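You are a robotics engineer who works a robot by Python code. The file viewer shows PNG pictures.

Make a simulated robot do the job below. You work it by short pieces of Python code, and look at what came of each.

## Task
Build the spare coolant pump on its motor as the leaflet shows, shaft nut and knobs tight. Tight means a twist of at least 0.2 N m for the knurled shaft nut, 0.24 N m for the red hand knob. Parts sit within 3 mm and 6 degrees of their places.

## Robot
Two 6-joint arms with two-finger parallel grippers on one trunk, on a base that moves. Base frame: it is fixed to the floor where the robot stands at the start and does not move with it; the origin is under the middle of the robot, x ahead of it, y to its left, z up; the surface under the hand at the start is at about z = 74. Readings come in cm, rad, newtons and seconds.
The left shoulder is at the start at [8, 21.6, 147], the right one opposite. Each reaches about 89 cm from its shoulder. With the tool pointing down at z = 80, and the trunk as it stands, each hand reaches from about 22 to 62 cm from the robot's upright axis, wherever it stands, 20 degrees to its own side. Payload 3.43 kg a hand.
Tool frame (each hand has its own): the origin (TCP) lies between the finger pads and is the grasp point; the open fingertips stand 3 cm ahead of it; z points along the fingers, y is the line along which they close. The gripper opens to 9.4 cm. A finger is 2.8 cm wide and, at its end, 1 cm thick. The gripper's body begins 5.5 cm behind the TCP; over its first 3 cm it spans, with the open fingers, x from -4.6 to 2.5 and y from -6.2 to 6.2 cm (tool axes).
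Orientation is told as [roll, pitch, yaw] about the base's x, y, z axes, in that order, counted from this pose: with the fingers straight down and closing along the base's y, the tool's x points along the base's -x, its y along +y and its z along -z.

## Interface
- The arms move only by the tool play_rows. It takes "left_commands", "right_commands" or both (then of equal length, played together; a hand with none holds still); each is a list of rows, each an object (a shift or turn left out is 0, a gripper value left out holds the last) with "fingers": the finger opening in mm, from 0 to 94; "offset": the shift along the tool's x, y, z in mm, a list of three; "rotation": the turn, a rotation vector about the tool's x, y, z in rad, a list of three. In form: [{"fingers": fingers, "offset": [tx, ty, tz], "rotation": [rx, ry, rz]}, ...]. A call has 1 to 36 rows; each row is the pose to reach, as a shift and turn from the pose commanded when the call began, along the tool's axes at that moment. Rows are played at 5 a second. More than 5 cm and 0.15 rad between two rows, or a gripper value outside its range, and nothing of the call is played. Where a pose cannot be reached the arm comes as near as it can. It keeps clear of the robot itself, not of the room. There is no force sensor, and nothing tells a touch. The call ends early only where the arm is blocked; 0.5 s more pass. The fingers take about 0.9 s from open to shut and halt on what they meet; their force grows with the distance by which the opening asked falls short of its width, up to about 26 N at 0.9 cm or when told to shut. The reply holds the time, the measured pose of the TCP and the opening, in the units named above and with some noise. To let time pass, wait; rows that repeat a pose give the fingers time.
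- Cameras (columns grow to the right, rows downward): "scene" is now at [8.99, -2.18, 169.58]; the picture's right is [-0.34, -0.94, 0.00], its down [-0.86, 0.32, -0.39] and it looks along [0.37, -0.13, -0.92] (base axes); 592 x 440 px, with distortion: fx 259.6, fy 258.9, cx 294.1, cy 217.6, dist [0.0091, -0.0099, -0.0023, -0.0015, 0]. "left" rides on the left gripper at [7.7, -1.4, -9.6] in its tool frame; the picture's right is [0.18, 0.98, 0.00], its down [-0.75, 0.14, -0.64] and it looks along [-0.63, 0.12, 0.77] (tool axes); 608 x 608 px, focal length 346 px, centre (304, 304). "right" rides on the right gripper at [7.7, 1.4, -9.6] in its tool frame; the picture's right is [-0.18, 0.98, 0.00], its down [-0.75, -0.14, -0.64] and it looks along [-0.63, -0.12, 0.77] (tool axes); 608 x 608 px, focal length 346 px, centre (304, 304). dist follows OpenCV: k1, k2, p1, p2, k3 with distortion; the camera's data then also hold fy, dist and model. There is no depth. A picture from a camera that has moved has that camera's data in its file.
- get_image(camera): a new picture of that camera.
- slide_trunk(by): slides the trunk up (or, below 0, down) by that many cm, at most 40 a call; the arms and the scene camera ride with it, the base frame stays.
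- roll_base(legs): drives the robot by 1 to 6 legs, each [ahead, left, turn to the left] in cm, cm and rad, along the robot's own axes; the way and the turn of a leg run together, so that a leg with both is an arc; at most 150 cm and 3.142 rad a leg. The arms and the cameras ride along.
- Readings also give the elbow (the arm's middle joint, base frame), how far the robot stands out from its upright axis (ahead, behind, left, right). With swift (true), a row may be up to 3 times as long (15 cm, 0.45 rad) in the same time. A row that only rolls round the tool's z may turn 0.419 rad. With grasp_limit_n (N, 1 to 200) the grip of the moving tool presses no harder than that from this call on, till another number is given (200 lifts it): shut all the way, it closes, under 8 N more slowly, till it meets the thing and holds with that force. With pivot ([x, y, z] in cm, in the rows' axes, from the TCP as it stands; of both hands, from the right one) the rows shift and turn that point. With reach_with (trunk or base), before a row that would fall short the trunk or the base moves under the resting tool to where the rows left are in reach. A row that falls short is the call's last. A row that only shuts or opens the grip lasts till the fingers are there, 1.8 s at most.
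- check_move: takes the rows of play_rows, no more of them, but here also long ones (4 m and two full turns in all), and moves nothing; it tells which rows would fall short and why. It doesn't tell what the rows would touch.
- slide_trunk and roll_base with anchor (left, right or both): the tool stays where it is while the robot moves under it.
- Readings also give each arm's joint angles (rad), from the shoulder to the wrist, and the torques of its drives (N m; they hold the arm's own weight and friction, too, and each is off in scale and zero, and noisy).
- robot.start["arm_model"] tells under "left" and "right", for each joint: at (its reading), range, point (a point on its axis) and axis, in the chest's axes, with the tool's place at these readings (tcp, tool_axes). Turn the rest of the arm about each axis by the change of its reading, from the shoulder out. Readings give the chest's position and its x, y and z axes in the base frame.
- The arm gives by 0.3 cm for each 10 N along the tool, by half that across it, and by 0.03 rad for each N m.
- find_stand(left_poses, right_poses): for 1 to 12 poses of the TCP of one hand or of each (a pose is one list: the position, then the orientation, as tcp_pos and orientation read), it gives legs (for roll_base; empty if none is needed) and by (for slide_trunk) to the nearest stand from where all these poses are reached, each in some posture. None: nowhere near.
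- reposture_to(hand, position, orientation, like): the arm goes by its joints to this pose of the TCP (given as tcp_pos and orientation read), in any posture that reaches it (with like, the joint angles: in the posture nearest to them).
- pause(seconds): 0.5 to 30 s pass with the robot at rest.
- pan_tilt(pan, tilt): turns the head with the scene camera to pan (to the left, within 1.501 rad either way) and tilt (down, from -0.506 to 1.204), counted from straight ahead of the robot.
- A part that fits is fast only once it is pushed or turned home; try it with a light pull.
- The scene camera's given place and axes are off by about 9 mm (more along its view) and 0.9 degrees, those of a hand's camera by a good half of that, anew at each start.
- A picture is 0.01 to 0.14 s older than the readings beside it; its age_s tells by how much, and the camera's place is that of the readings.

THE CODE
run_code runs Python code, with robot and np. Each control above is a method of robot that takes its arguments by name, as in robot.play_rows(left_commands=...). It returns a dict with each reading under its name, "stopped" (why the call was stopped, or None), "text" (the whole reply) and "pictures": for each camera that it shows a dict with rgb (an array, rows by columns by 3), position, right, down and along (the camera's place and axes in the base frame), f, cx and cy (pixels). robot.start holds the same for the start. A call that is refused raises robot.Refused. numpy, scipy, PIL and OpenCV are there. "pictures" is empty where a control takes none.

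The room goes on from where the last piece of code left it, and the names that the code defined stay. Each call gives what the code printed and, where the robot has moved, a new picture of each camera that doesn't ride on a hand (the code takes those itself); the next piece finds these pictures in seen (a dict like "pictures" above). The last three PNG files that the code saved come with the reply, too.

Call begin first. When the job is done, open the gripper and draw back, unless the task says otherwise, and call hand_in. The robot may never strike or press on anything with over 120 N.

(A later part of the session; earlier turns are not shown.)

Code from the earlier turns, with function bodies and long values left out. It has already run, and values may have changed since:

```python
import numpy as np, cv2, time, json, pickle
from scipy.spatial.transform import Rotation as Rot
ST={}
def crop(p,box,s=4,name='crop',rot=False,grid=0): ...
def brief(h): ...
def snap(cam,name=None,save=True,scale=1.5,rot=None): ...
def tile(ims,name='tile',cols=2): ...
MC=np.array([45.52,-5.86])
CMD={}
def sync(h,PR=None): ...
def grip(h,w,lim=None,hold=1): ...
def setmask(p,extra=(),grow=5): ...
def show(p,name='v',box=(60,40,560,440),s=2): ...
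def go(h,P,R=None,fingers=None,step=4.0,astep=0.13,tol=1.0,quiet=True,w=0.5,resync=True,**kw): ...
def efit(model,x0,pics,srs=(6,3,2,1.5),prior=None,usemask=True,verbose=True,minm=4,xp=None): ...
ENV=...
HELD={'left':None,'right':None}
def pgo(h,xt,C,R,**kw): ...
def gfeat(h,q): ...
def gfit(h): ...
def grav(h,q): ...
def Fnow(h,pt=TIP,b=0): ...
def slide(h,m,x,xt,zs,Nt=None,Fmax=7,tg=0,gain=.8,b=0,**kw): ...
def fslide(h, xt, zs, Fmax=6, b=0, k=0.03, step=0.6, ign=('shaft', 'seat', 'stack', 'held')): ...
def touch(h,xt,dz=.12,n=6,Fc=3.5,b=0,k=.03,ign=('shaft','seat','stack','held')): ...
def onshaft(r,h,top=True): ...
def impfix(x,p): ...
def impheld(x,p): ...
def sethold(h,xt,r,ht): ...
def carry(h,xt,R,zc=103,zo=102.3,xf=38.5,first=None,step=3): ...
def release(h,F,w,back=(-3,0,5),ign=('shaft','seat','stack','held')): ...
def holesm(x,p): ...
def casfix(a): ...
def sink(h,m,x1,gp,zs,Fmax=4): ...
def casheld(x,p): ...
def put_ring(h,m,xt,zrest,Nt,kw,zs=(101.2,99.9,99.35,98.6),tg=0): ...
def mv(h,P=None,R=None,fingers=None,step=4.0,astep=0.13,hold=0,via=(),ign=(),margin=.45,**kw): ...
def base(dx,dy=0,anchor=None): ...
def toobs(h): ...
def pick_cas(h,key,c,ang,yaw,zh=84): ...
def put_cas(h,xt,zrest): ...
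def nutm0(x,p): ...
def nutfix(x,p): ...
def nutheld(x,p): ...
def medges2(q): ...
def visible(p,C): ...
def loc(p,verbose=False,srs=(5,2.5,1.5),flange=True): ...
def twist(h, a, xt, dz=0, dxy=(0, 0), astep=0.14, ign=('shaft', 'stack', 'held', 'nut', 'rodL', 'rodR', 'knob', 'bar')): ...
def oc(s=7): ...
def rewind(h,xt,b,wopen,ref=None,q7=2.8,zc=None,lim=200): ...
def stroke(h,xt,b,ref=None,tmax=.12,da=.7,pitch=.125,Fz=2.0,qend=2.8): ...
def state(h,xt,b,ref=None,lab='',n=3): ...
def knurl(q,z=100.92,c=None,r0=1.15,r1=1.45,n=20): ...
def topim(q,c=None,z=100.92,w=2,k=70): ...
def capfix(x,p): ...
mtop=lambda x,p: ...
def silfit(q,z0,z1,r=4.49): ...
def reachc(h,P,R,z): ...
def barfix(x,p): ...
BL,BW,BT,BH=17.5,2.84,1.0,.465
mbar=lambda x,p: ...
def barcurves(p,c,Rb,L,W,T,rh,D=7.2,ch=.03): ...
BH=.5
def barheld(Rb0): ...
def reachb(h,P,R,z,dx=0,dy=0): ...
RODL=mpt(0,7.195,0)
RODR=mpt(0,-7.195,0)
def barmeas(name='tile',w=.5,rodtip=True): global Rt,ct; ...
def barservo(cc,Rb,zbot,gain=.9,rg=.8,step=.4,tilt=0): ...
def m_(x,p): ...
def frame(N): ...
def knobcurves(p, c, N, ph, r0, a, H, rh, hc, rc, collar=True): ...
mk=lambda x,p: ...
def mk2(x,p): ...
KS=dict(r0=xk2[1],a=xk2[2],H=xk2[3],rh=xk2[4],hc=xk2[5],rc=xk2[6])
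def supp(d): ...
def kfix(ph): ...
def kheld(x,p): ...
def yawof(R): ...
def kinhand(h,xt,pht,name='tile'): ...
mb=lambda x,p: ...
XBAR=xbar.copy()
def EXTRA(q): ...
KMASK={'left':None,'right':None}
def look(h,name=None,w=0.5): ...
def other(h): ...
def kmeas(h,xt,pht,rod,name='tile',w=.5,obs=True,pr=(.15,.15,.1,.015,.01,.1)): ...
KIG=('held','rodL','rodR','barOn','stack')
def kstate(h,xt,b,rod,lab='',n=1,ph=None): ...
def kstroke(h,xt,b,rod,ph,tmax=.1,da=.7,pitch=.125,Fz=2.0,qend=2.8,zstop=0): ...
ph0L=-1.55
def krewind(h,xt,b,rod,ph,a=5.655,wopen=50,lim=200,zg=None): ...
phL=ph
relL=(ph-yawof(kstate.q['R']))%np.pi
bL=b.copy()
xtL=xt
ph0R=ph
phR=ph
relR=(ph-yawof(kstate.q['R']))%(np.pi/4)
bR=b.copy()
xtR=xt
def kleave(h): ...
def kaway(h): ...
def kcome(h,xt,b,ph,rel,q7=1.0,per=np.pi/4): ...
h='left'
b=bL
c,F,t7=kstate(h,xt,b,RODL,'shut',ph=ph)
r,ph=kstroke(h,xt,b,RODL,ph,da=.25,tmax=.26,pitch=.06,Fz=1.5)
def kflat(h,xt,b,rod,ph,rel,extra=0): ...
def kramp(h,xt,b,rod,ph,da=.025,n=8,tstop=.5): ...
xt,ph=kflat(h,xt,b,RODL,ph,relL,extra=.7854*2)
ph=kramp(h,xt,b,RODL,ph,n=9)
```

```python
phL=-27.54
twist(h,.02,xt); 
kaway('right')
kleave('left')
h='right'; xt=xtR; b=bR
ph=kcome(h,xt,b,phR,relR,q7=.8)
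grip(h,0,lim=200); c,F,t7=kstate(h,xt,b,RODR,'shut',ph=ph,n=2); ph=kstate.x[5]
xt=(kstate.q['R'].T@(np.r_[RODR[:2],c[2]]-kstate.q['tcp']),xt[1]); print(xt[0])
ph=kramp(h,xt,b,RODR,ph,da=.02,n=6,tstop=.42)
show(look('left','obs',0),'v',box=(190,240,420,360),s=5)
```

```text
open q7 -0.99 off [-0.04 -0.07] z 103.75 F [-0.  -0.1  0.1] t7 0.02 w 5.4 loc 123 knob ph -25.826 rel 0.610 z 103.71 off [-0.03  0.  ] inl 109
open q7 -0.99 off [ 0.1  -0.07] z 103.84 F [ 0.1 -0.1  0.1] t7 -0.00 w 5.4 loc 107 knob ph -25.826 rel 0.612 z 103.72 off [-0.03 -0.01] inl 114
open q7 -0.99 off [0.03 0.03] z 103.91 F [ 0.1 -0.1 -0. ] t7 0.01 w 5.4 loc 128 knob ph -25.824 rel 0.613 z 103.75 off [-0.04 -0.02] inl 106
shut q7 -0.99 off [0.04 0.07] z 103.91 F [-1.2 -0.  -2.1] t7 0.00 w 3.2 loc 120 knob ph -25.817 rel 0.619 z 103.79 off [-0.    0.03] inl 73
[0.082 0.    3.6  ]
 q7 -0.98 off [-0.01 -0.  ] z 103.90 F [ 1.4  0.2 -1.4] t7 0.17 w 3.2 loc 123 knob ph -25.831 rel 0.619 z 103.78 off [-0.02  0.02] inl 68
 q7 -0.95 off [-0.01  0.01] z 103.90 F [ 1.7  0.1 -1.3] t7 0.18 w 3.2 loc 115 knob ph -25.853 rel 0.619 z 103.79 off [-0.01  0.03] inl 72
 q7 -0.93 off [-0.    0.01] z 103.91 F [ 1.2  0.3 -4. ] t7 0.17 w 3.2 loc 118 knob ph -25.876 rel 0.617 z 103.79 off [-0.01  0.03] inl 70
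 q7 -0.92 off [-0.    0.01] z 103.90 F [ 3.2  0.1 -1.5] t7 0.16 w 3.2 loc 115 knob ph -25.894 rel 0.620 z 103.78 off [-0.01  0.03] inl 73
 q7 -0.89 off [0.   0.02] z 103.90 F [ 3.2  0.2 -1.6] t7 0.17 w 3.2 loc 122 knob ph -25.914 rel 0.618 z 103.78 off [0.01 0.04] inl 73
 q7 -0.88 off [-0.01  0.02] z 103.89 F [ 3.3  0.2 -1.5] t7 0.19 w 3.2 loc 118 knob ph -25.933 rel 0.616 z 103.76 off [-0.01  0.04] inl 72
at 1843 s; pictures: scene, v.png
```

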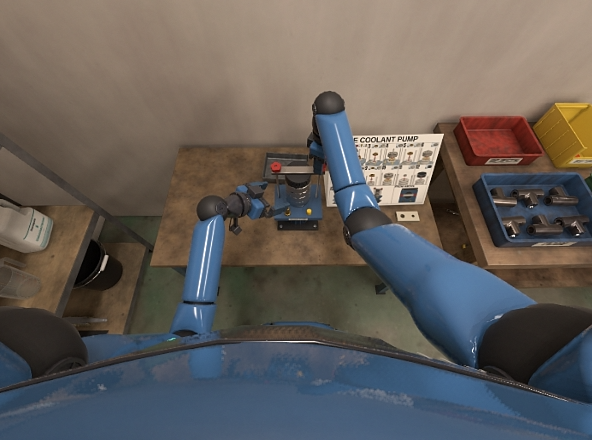

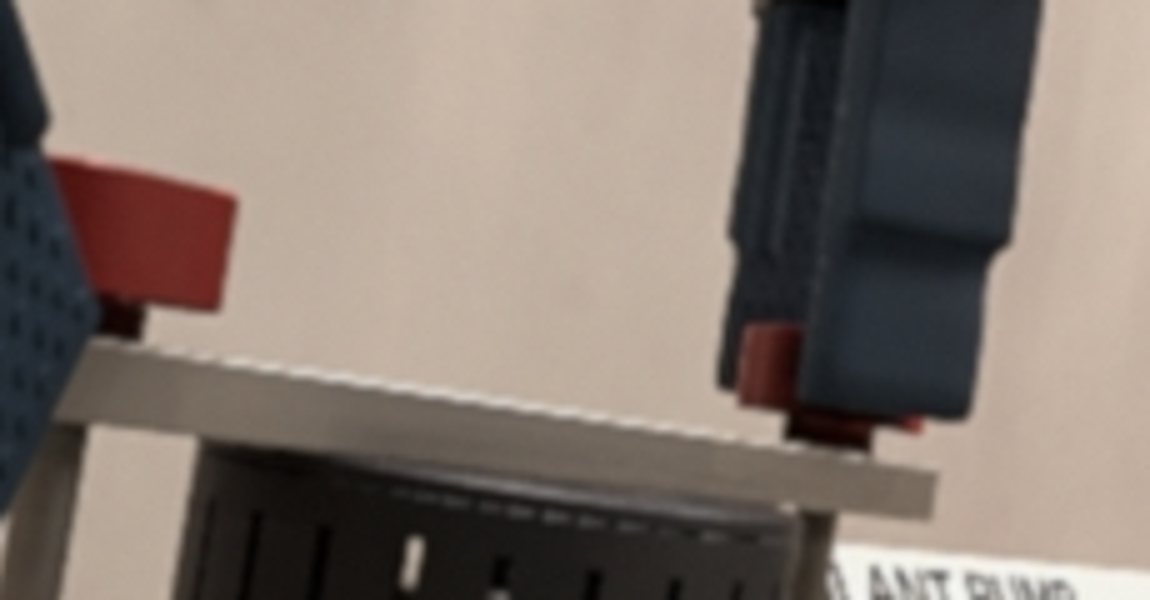

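```python
r,ph=kstroke(h,xt,b,RODR,ph,da=.08,tmax=.33,pitch=.06,Fz=1.0,qend=1.2); print(r,'turns',(ph0R-ph)/2/np.pi)
```

```text
q7 -0.80 off [-0.02  0.01] z 103.89 F [ 1.6  1.9 -1.3] t7 0.21 w 3.2 loc 119 knob ph -26.013 rel 0.616 z 103.76 off [-0.02  0.03] inl 71
 q7 -0.72 off [-0.04 -0.  ] z 103.89 F [2.2 0.5 1. ] t7 0.19 w 3.2 loc 116 knob ph -26.099 rel 0.613 z 103.75 off [-0.02  0.02] inl 71
 q7 -0.64 off [-0.05 -0.02] z 103.87 F [2.3 1.7 1.2] t7 0.23 w 3.2 loc 115 knob ph -26.166 rel 0.623 z 103.77 off [-0.05  0.  ] inl 76
 q7 -0.55 off [-0.05 -0.01] z 103.88 F [-0.5 -0.2  3. ] t7 0.17 w 3.2 loc 117 knob ph -26.262 rel 0.614 z 103.78 off [-0.06  0.01] inl 84
 q7 -0.48 off [-0.06 -0.03] z 103.87 F [-2.2  0.1  3.4] t7 0.23 w 3.2 loc 120 knob ph -26.324 rel -0.628 z 103.76 off [-0.05  0.  ] inl 77
 q7 -0.40 off [-0.05 -0.03] z 103.86 F [-2.3 -0.   0.8] t7 0.22 w 3.2 loc 128 knob ph -26.417 rel 0.613 z 103.79 off [-0.09 -0.01] inl 84
 q7 -0.32 off [-0.07 -0.03] z 103.87 F [-0.8  0.2  0.8] t7 0.25 w 3.2 loc 147 knob ph -26.492 rel 0.617 z 103.79 off [-0.09 -0.  ] inl 83
 q7 -0.24 off [-0.06 -0.01] z 103.87 F [-0.8  0.2  0.9] t7 0.25 w 3.2 loc 154 knob ph -26.569 rel 0.619 z 103.79 off [-0.08  0.02] inl 83
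 q7 -0.15 off [-0.07 -0.  ] z 103.87 F [-0.7  0.2  0.9] t7 0.24 w 3.2 loc 159 knob ph -26.657 rel 0.618 z 103.80 off [-0.09  0.03] inl 78
 q7 -0.08 off [-0.07  0.01] z 103.86 F [-0.5  2.4  0.6] t7 0.25 w 3.2 loc 155 knob ph -26.739 rel 0.611 z 103.77 off [-0.06  0.03] inl 84
 q7 0.00 off [-0.07  0.01] z 103.87 F [-0.3  0.2  0.5] t7 0.25 w 3.2 loc 150 knob ph -26.819 rel 0.612 z 103.77 off [-0.07  0.03] inl 80
 q7 0.08 off [-0.07  0.02] z 103.87 F [-0.7  0.2  1. ] t7 0.24 w 3.2 loc 142 knob ph -26.873 rel -0.622 z 103.78 off [-0.07  0.04] inl 70
 q7 0.16 off [-0.08  0.04] z 103.86 F [-2.6  1.7  0.7] t7 0.28 w 3.2 loc 146 knob ph -26.971 rel 0.621 z 103.78 off [-0.06  0.05] inl 55
 q7 0.24 off [-0.06  0.04] z 103.85 F [-2.8 -0.   0.6] t7 0.24 w 3.2 loc 132 knob ph -27.045 rel 0.628 z 103.72 off [-0.04  0.05] inl 70
 q7 0.32 off [-0.06  0.05] z 103.83 F [-1.3  0.4  1.1] t7 0.29 w 3.2 loc 135 knob ph -27.117 rel -0.624 z 103.69 off [-0.03  0.06] inl 83
 q7 0.40 off [-0.07  0.05] z 103.84 F [-0.7  0.2  0.8] t7 0.29 w 3.2 loc 131 knob ph -27.200 rel -0.624 z 103.70 off [-0.04  0.06] inl 98
 q7 0.48 off [-0.08  0.02] z 103.84 F [-0.3  0.2  0.8] t7 0.29 w 3.2 loc 130 knob ph -27.275 rel -0.624 z 103.71 off [-0.05  0.03] inl 90
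 q7 0.55 off [-0.11  0.06] z 103.84 F [0.3 0.3 1.6] t7 0.61 w 3.27 loc 129 knob ph -27.299 rel -0.575 z 103.72 off [-0.05  0.06] inl 71
torque turns 4.465692020344557
at 1862 s; pictures: scene
```

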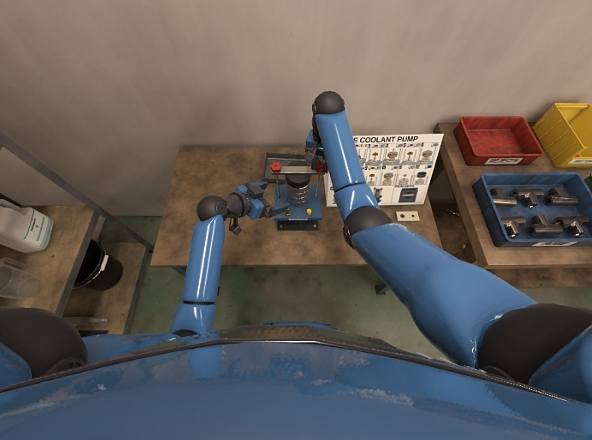

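```python
phR=ph
twist(h,.025,xt)
kaway('left')
kleave('right')
h='left'; xt=xtL; b=bL
ph=kcome(h,xt,b,phL,relL,q7=.3)
grip(h,0,lim=200); c,F,t7=kstate(h,xt,b,RODL,'shut',ph=ph,n=2); ph=kstate.x[5]
xt=(kstate.q['R'].T@(np.r_[RODL[:2],c[2]]-kstate.q['tcp']),xt[1]); print(xt[0])
ph=kramp(h,xt,b,RODL,ph,da=.012,n=8,tstop=.42)
show(look('right','obs',0),'v',box=(180,220,440,360),s=5)
```

```text
open q7 -0.07 off [-0.04  0.03] z 103.84 F [0.3 0.2 0.7] t7 -0.08 w 5.37 loc 147 knob ph -27.539 rel 0.468 z 103.74 off [-0.06  0.01] inl 102
shut q7 -0.07 off [-0.01  0.01] z 103.82 F [-1.  -0.5 -1.8] t7 0.00 w 3.22 loc 156 knob ph -27.538 rel 0.469 z 103.73 off [-0.04  0.01] inl 83
[-0.054 -0.01   3.54 ]
 q7 -0.07 off [-0.  0.] z 103.82 F [-1.4  0.2 -4.2] t7 -0.25 w 3.22 loc 155 knob ph -27.539 rel 0.470 z 103.73 off [-0.04  0.01] inl 84
 q7 -0.08 off [ 0. -0.] z 103.82 F [-1.2  0.1 -1.8] t7 -0.43 w 3.22 loc 157 knob ph -27.578 rel 0.439 z 103.69 off [0.01 0.  ] inl 74
at 1885 s; pictures: scene, v.png
```

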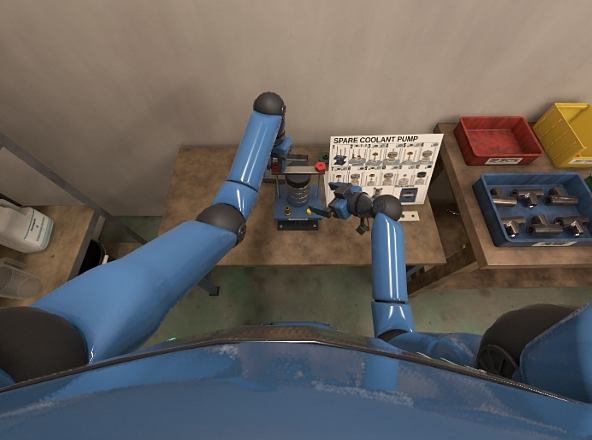

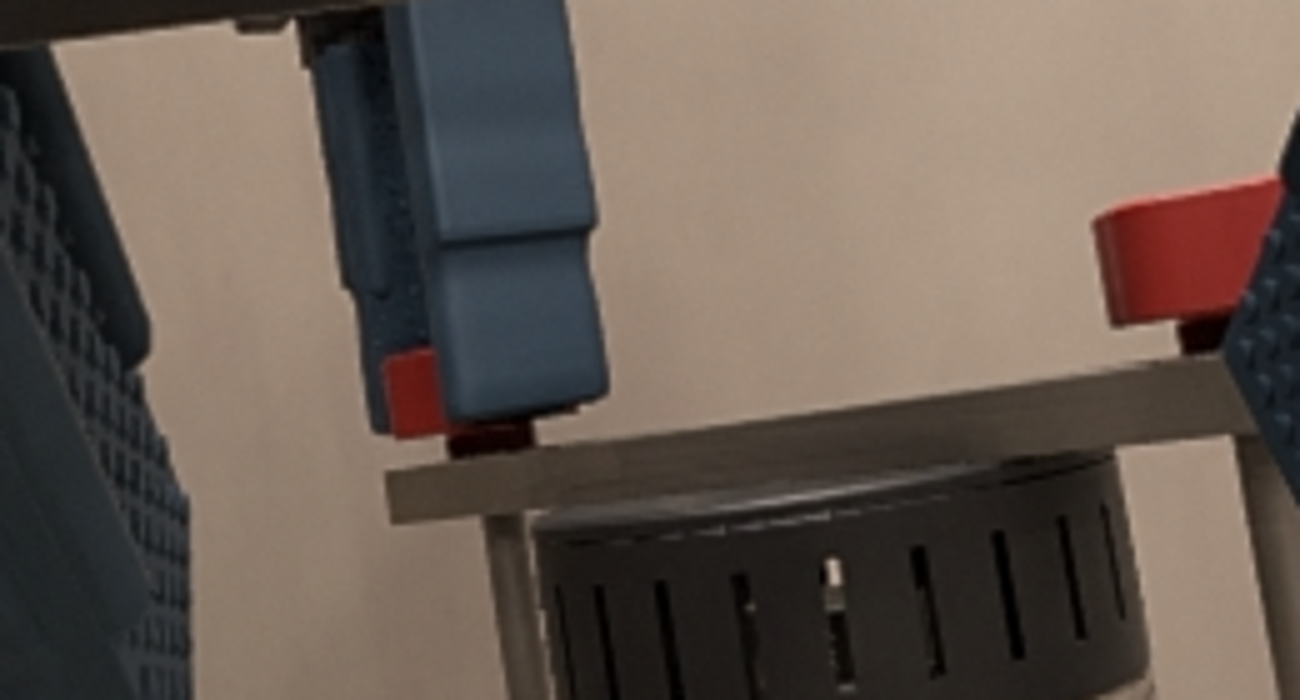

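```python
twist(h,.015,xt)
kaway('right')
kleave('left')
go('left',[37,13,101],[0,-.9,-1.1],w=0); go('left',[42,13,100.5],[0,-.92,-1.35]); fL=loc(look('left','fL'))
go('right',[40,-25,100.5],[0,-.92,1.3]); fR=loc(look('right','fR'))
go('left',[35,15,102],[0,-.9,-.9],w=0); go('left',[30,-1,100],[0,-.9,-.2]); fF=loc(look('left','fF'))
print(fL['inl'],fR['inl'],fF['inl'])
for z0,z1 in ((99.8,102.3),(96.7,99.0),(93.7,96.0),(90.7,93),(87.7,90)): print(z0,silfit([fL,fR,fF],z0,z1))
for n,q_ in (('fL',fL),('fR',fR),('fF',fF)): show(q_,n,box=(100,0,508,400),s=2.3)
```

```text
118 123 186
99.8 (array([0.122, 0.042, 4.448]), 80, 81)
96.7 (array([0.021, 0.025, 4.466]), 74, 84)
93.7 (array([ 0.006, -0.09 ,  4.47 ]), 76, 82)
90.7 (array([-0.076, -0.046,  4.464]), 69, 82)
87.7 (array([-0.026, -0.049,  4.48 ]), 78, 81)
at 1905 s; pictures: scene, fL.png, fR.png, fF.png
```

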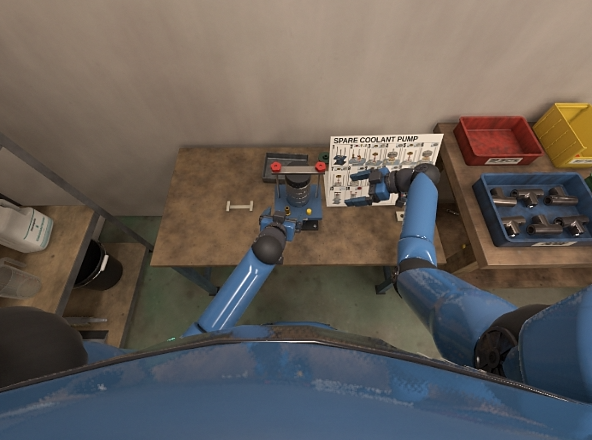

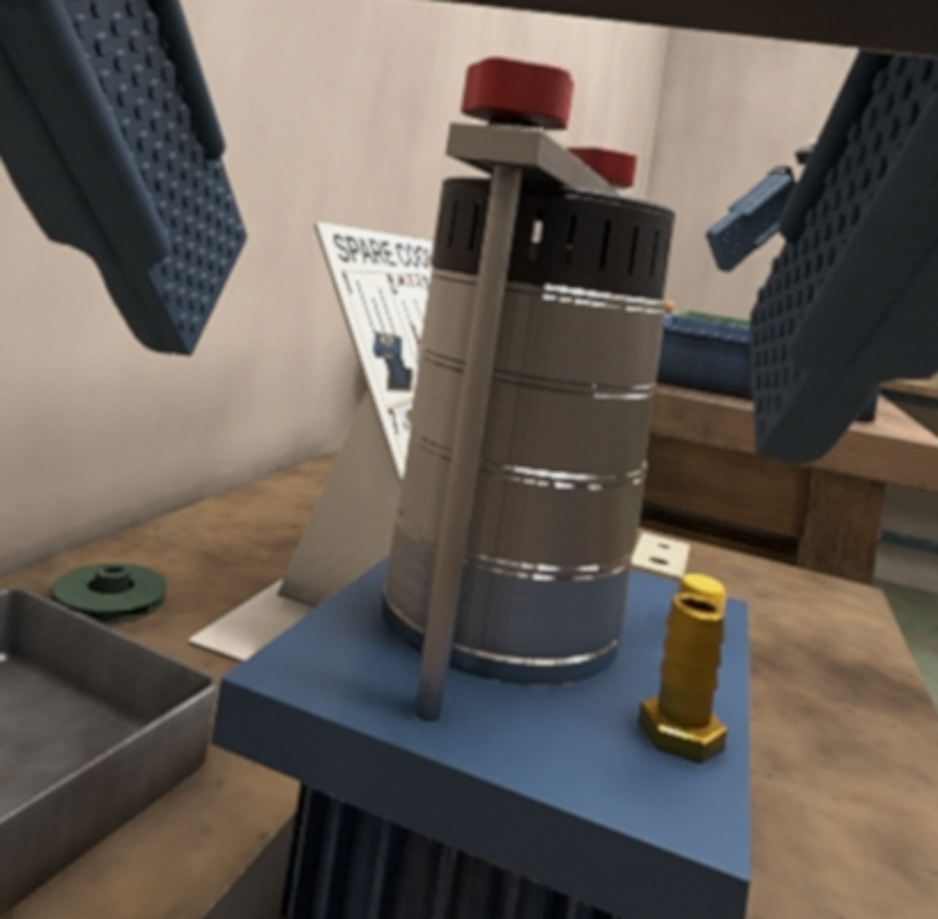

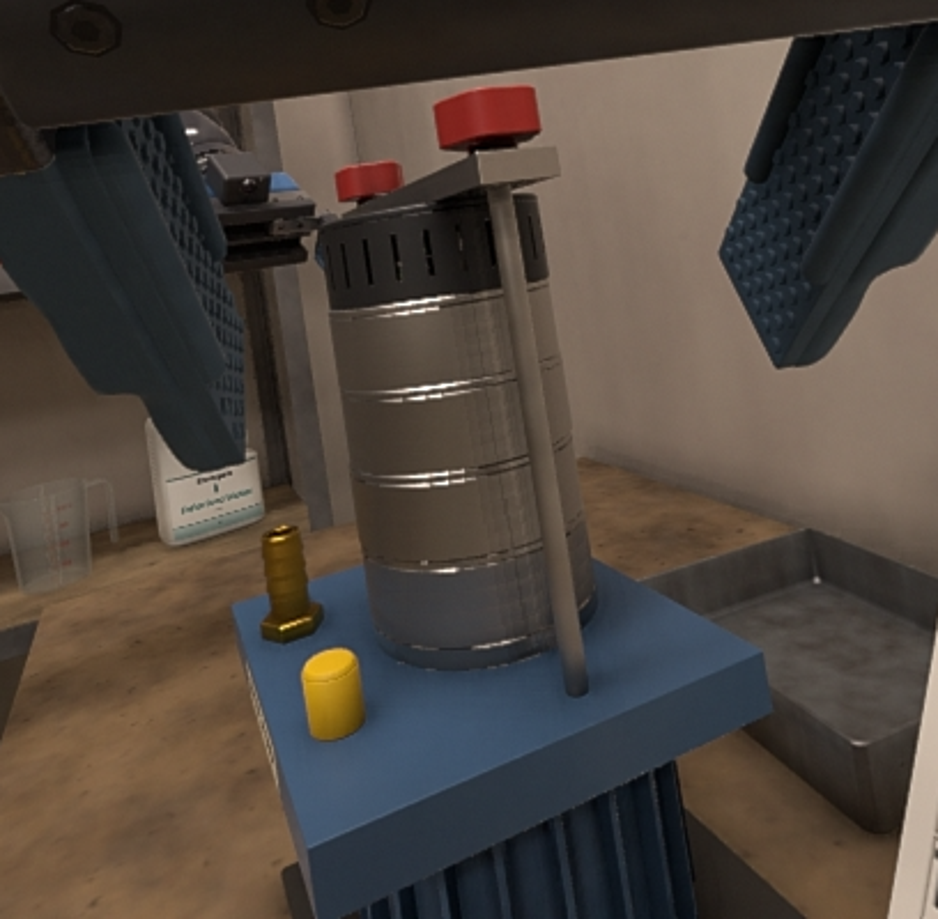

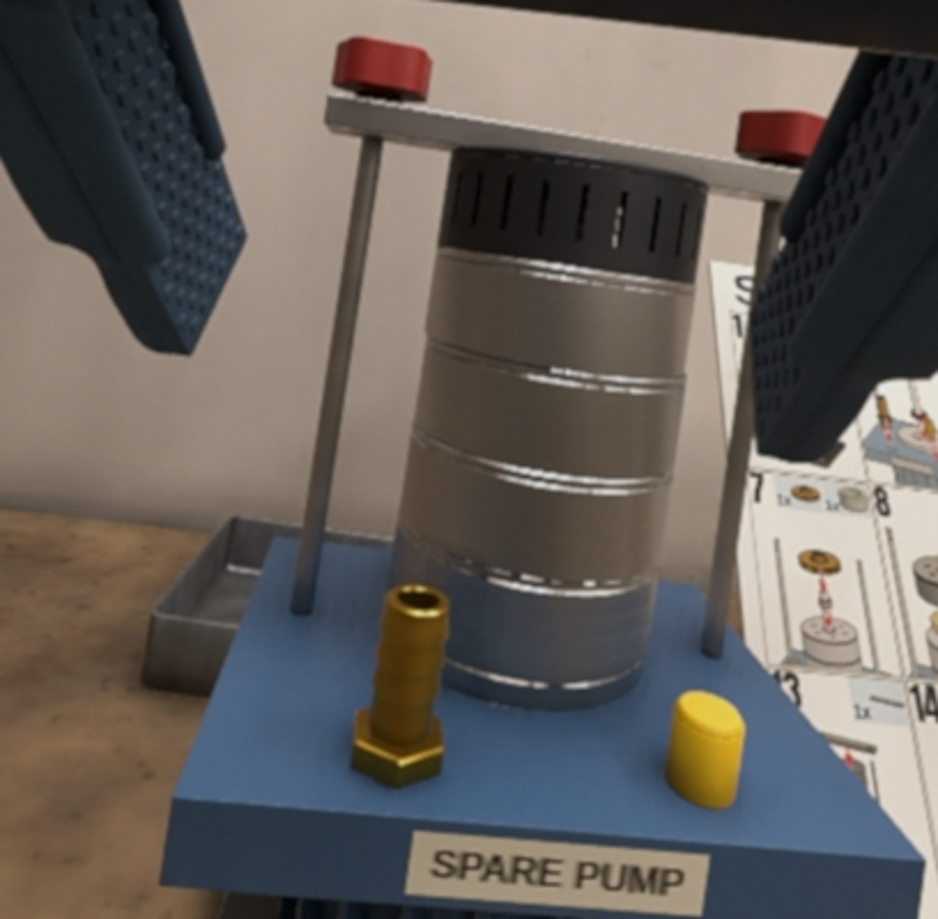

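```python
ps=[setmask(dict(a)) for a in (fL,fR,fF)]
for a in ps: a.pop('_cam',None); a.pop('_kc',None)
mb6=lambda x,p: barcurves(p,np.array(x[:3]),Rot.from_rotvec(x[3:6]).as_matrix(),BL,BW,BT,BH,7.195)
xb6=efit(mb6,np.r_[XBAR[:3],0,0,XBAR[3]],ps,srs=(3,2,1.5),prior=[.2,.2,.1,.02,.02,.02]); print('bar off',(xb6[:2]-MC).round(2),'top',xb6[2].round(2),'deg',np.degrees(xb6[3:]).round(2))
for rod,ph_,pp in ((RODL,phL,[ps[0],ps[2]]),(RODR,phR,[ps[1],ps[2]])):
    for a in pp: a.pop('_kc',None)
    xk=efit(lambda x,p: knobcurves(p,np.array(x[:3]),[0,0,1],ph_,**KS,collar=False),[*rod[:2],103.77],pp,srs=(3,2,1.5),prior=[.2]*3,verbose=False); print('knob off',(xk[:2]-rod[:2]).round(2),'base z',xk[2].round(2),efit.inl,efit.n)
go('right',[38,-42,93],[0,-.55,0.0],via=[([34,-32,101],[0,-.8,.6])]); pl=look('right','leafEnd')
show(pl,'v',box=(60,0,560,400),s=2.6)
go('left',[28,18,104],[0,-.8,0],fingers=94)
go('right',[28,-34,104],[0,-.8,0],fingers=94)
brief('left'); brief('right')
ps_=snap('scene','sceneEnd',save=False)
tile([crop(robot.start['pictures']['scene'],(100,100,592,320),2.6,None),crop(ps_,(100,100,592,320),2.6,None)],'tile',1)
```

```text
fit [ 45.557  -5.832 103.727   0.004  -0.018   0.005] n 337 inl 193 med 0.46
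bar off [0.04 0.03] top 103.73 deg [ 0.24 -1.01  0.27]
knob off [0.03 0.01] base z 103.72 134 196
knob off [-0.   -0.01] base z 103.67 129 179
left t 1914.4 P [ 27.99  17.88 103.67] rpy [-0.01  -0.801  0.01 ] w 9.39 q [-0.   -0.34  0.    2.15  0.   -1.01  0.01] 
right t 1914.4 P [ 28.27 -33.64 104.35] rpy [-0.002 -0.8   -0.002] w 9.38 q [ 0.35 -0.29  0.    2.13  0.27 -1.09 -0.38]
at 1914 s; pictures: scene, v.png, tile.png
```

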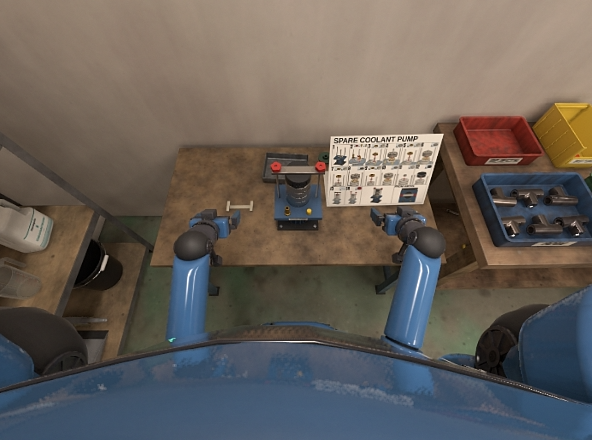

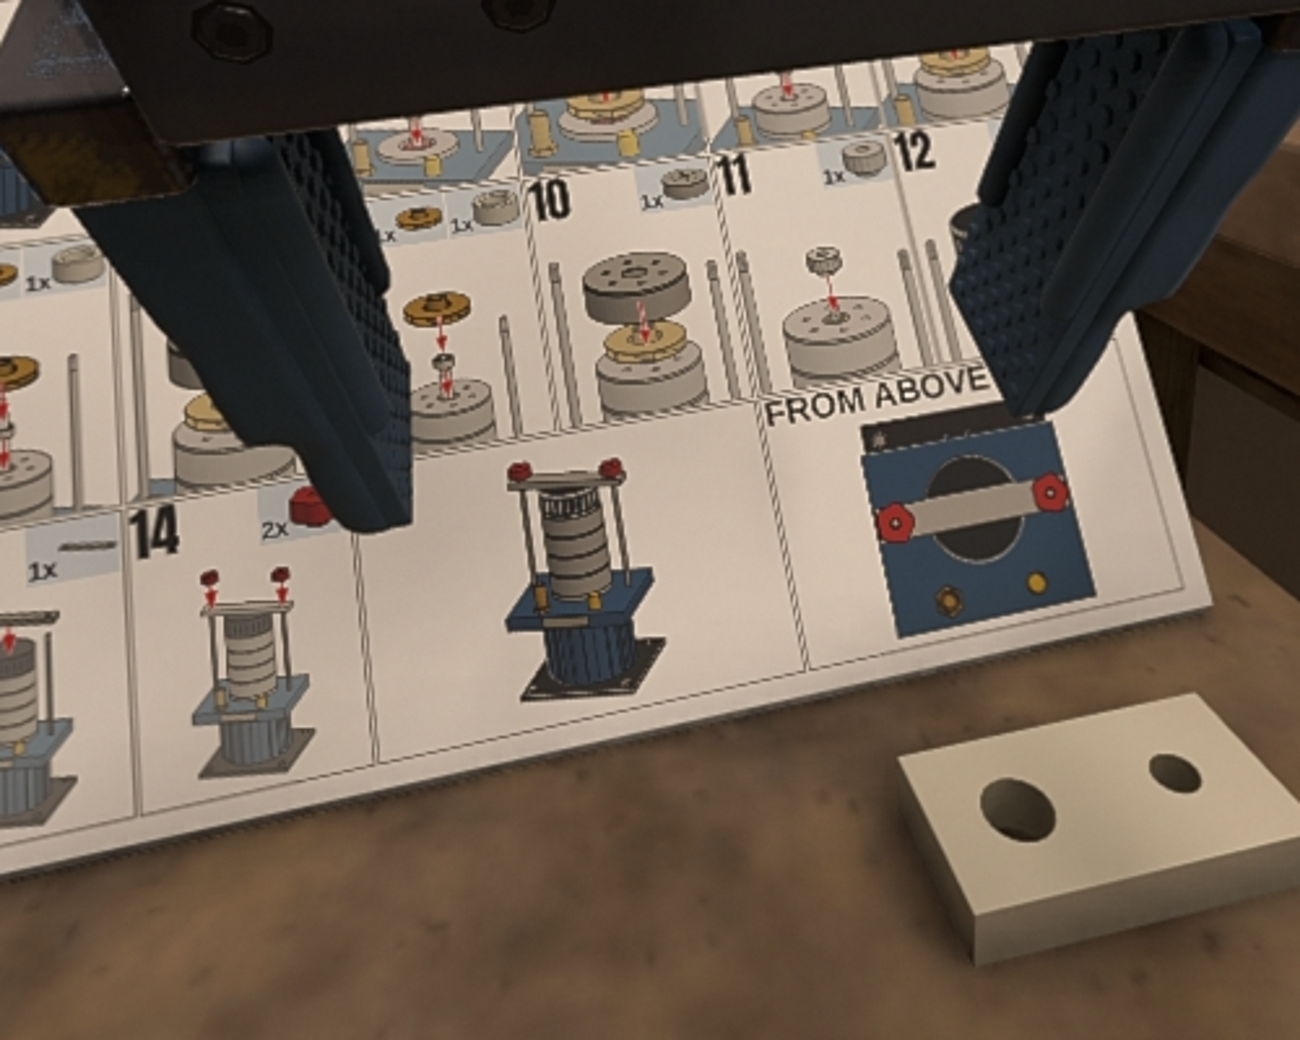

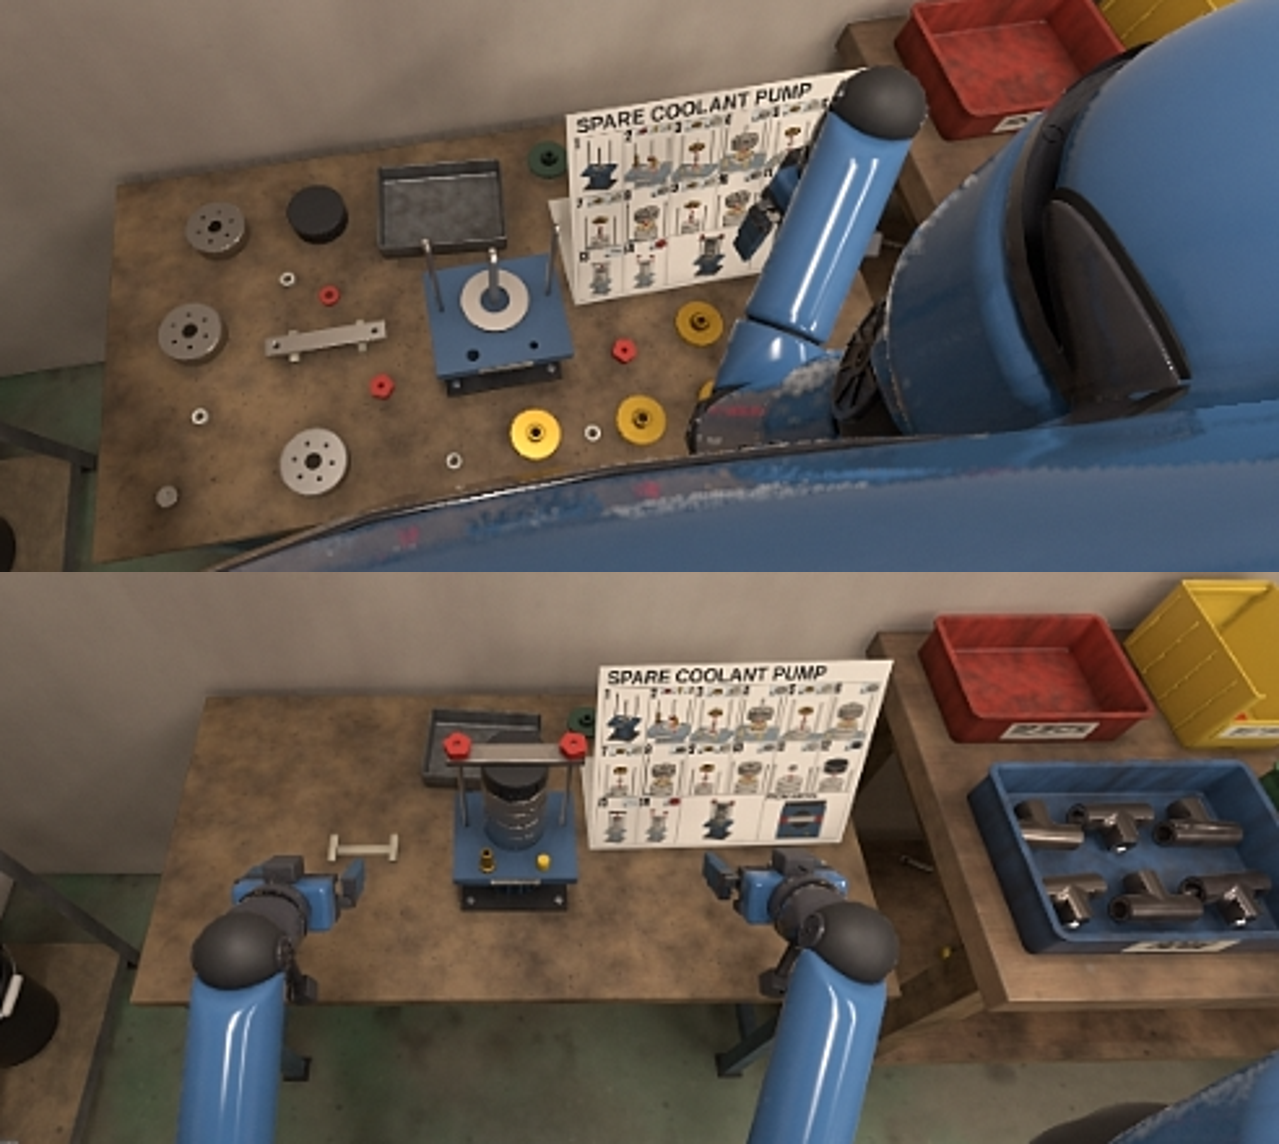

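Request:
hand_in()

```text
Handed in.
```

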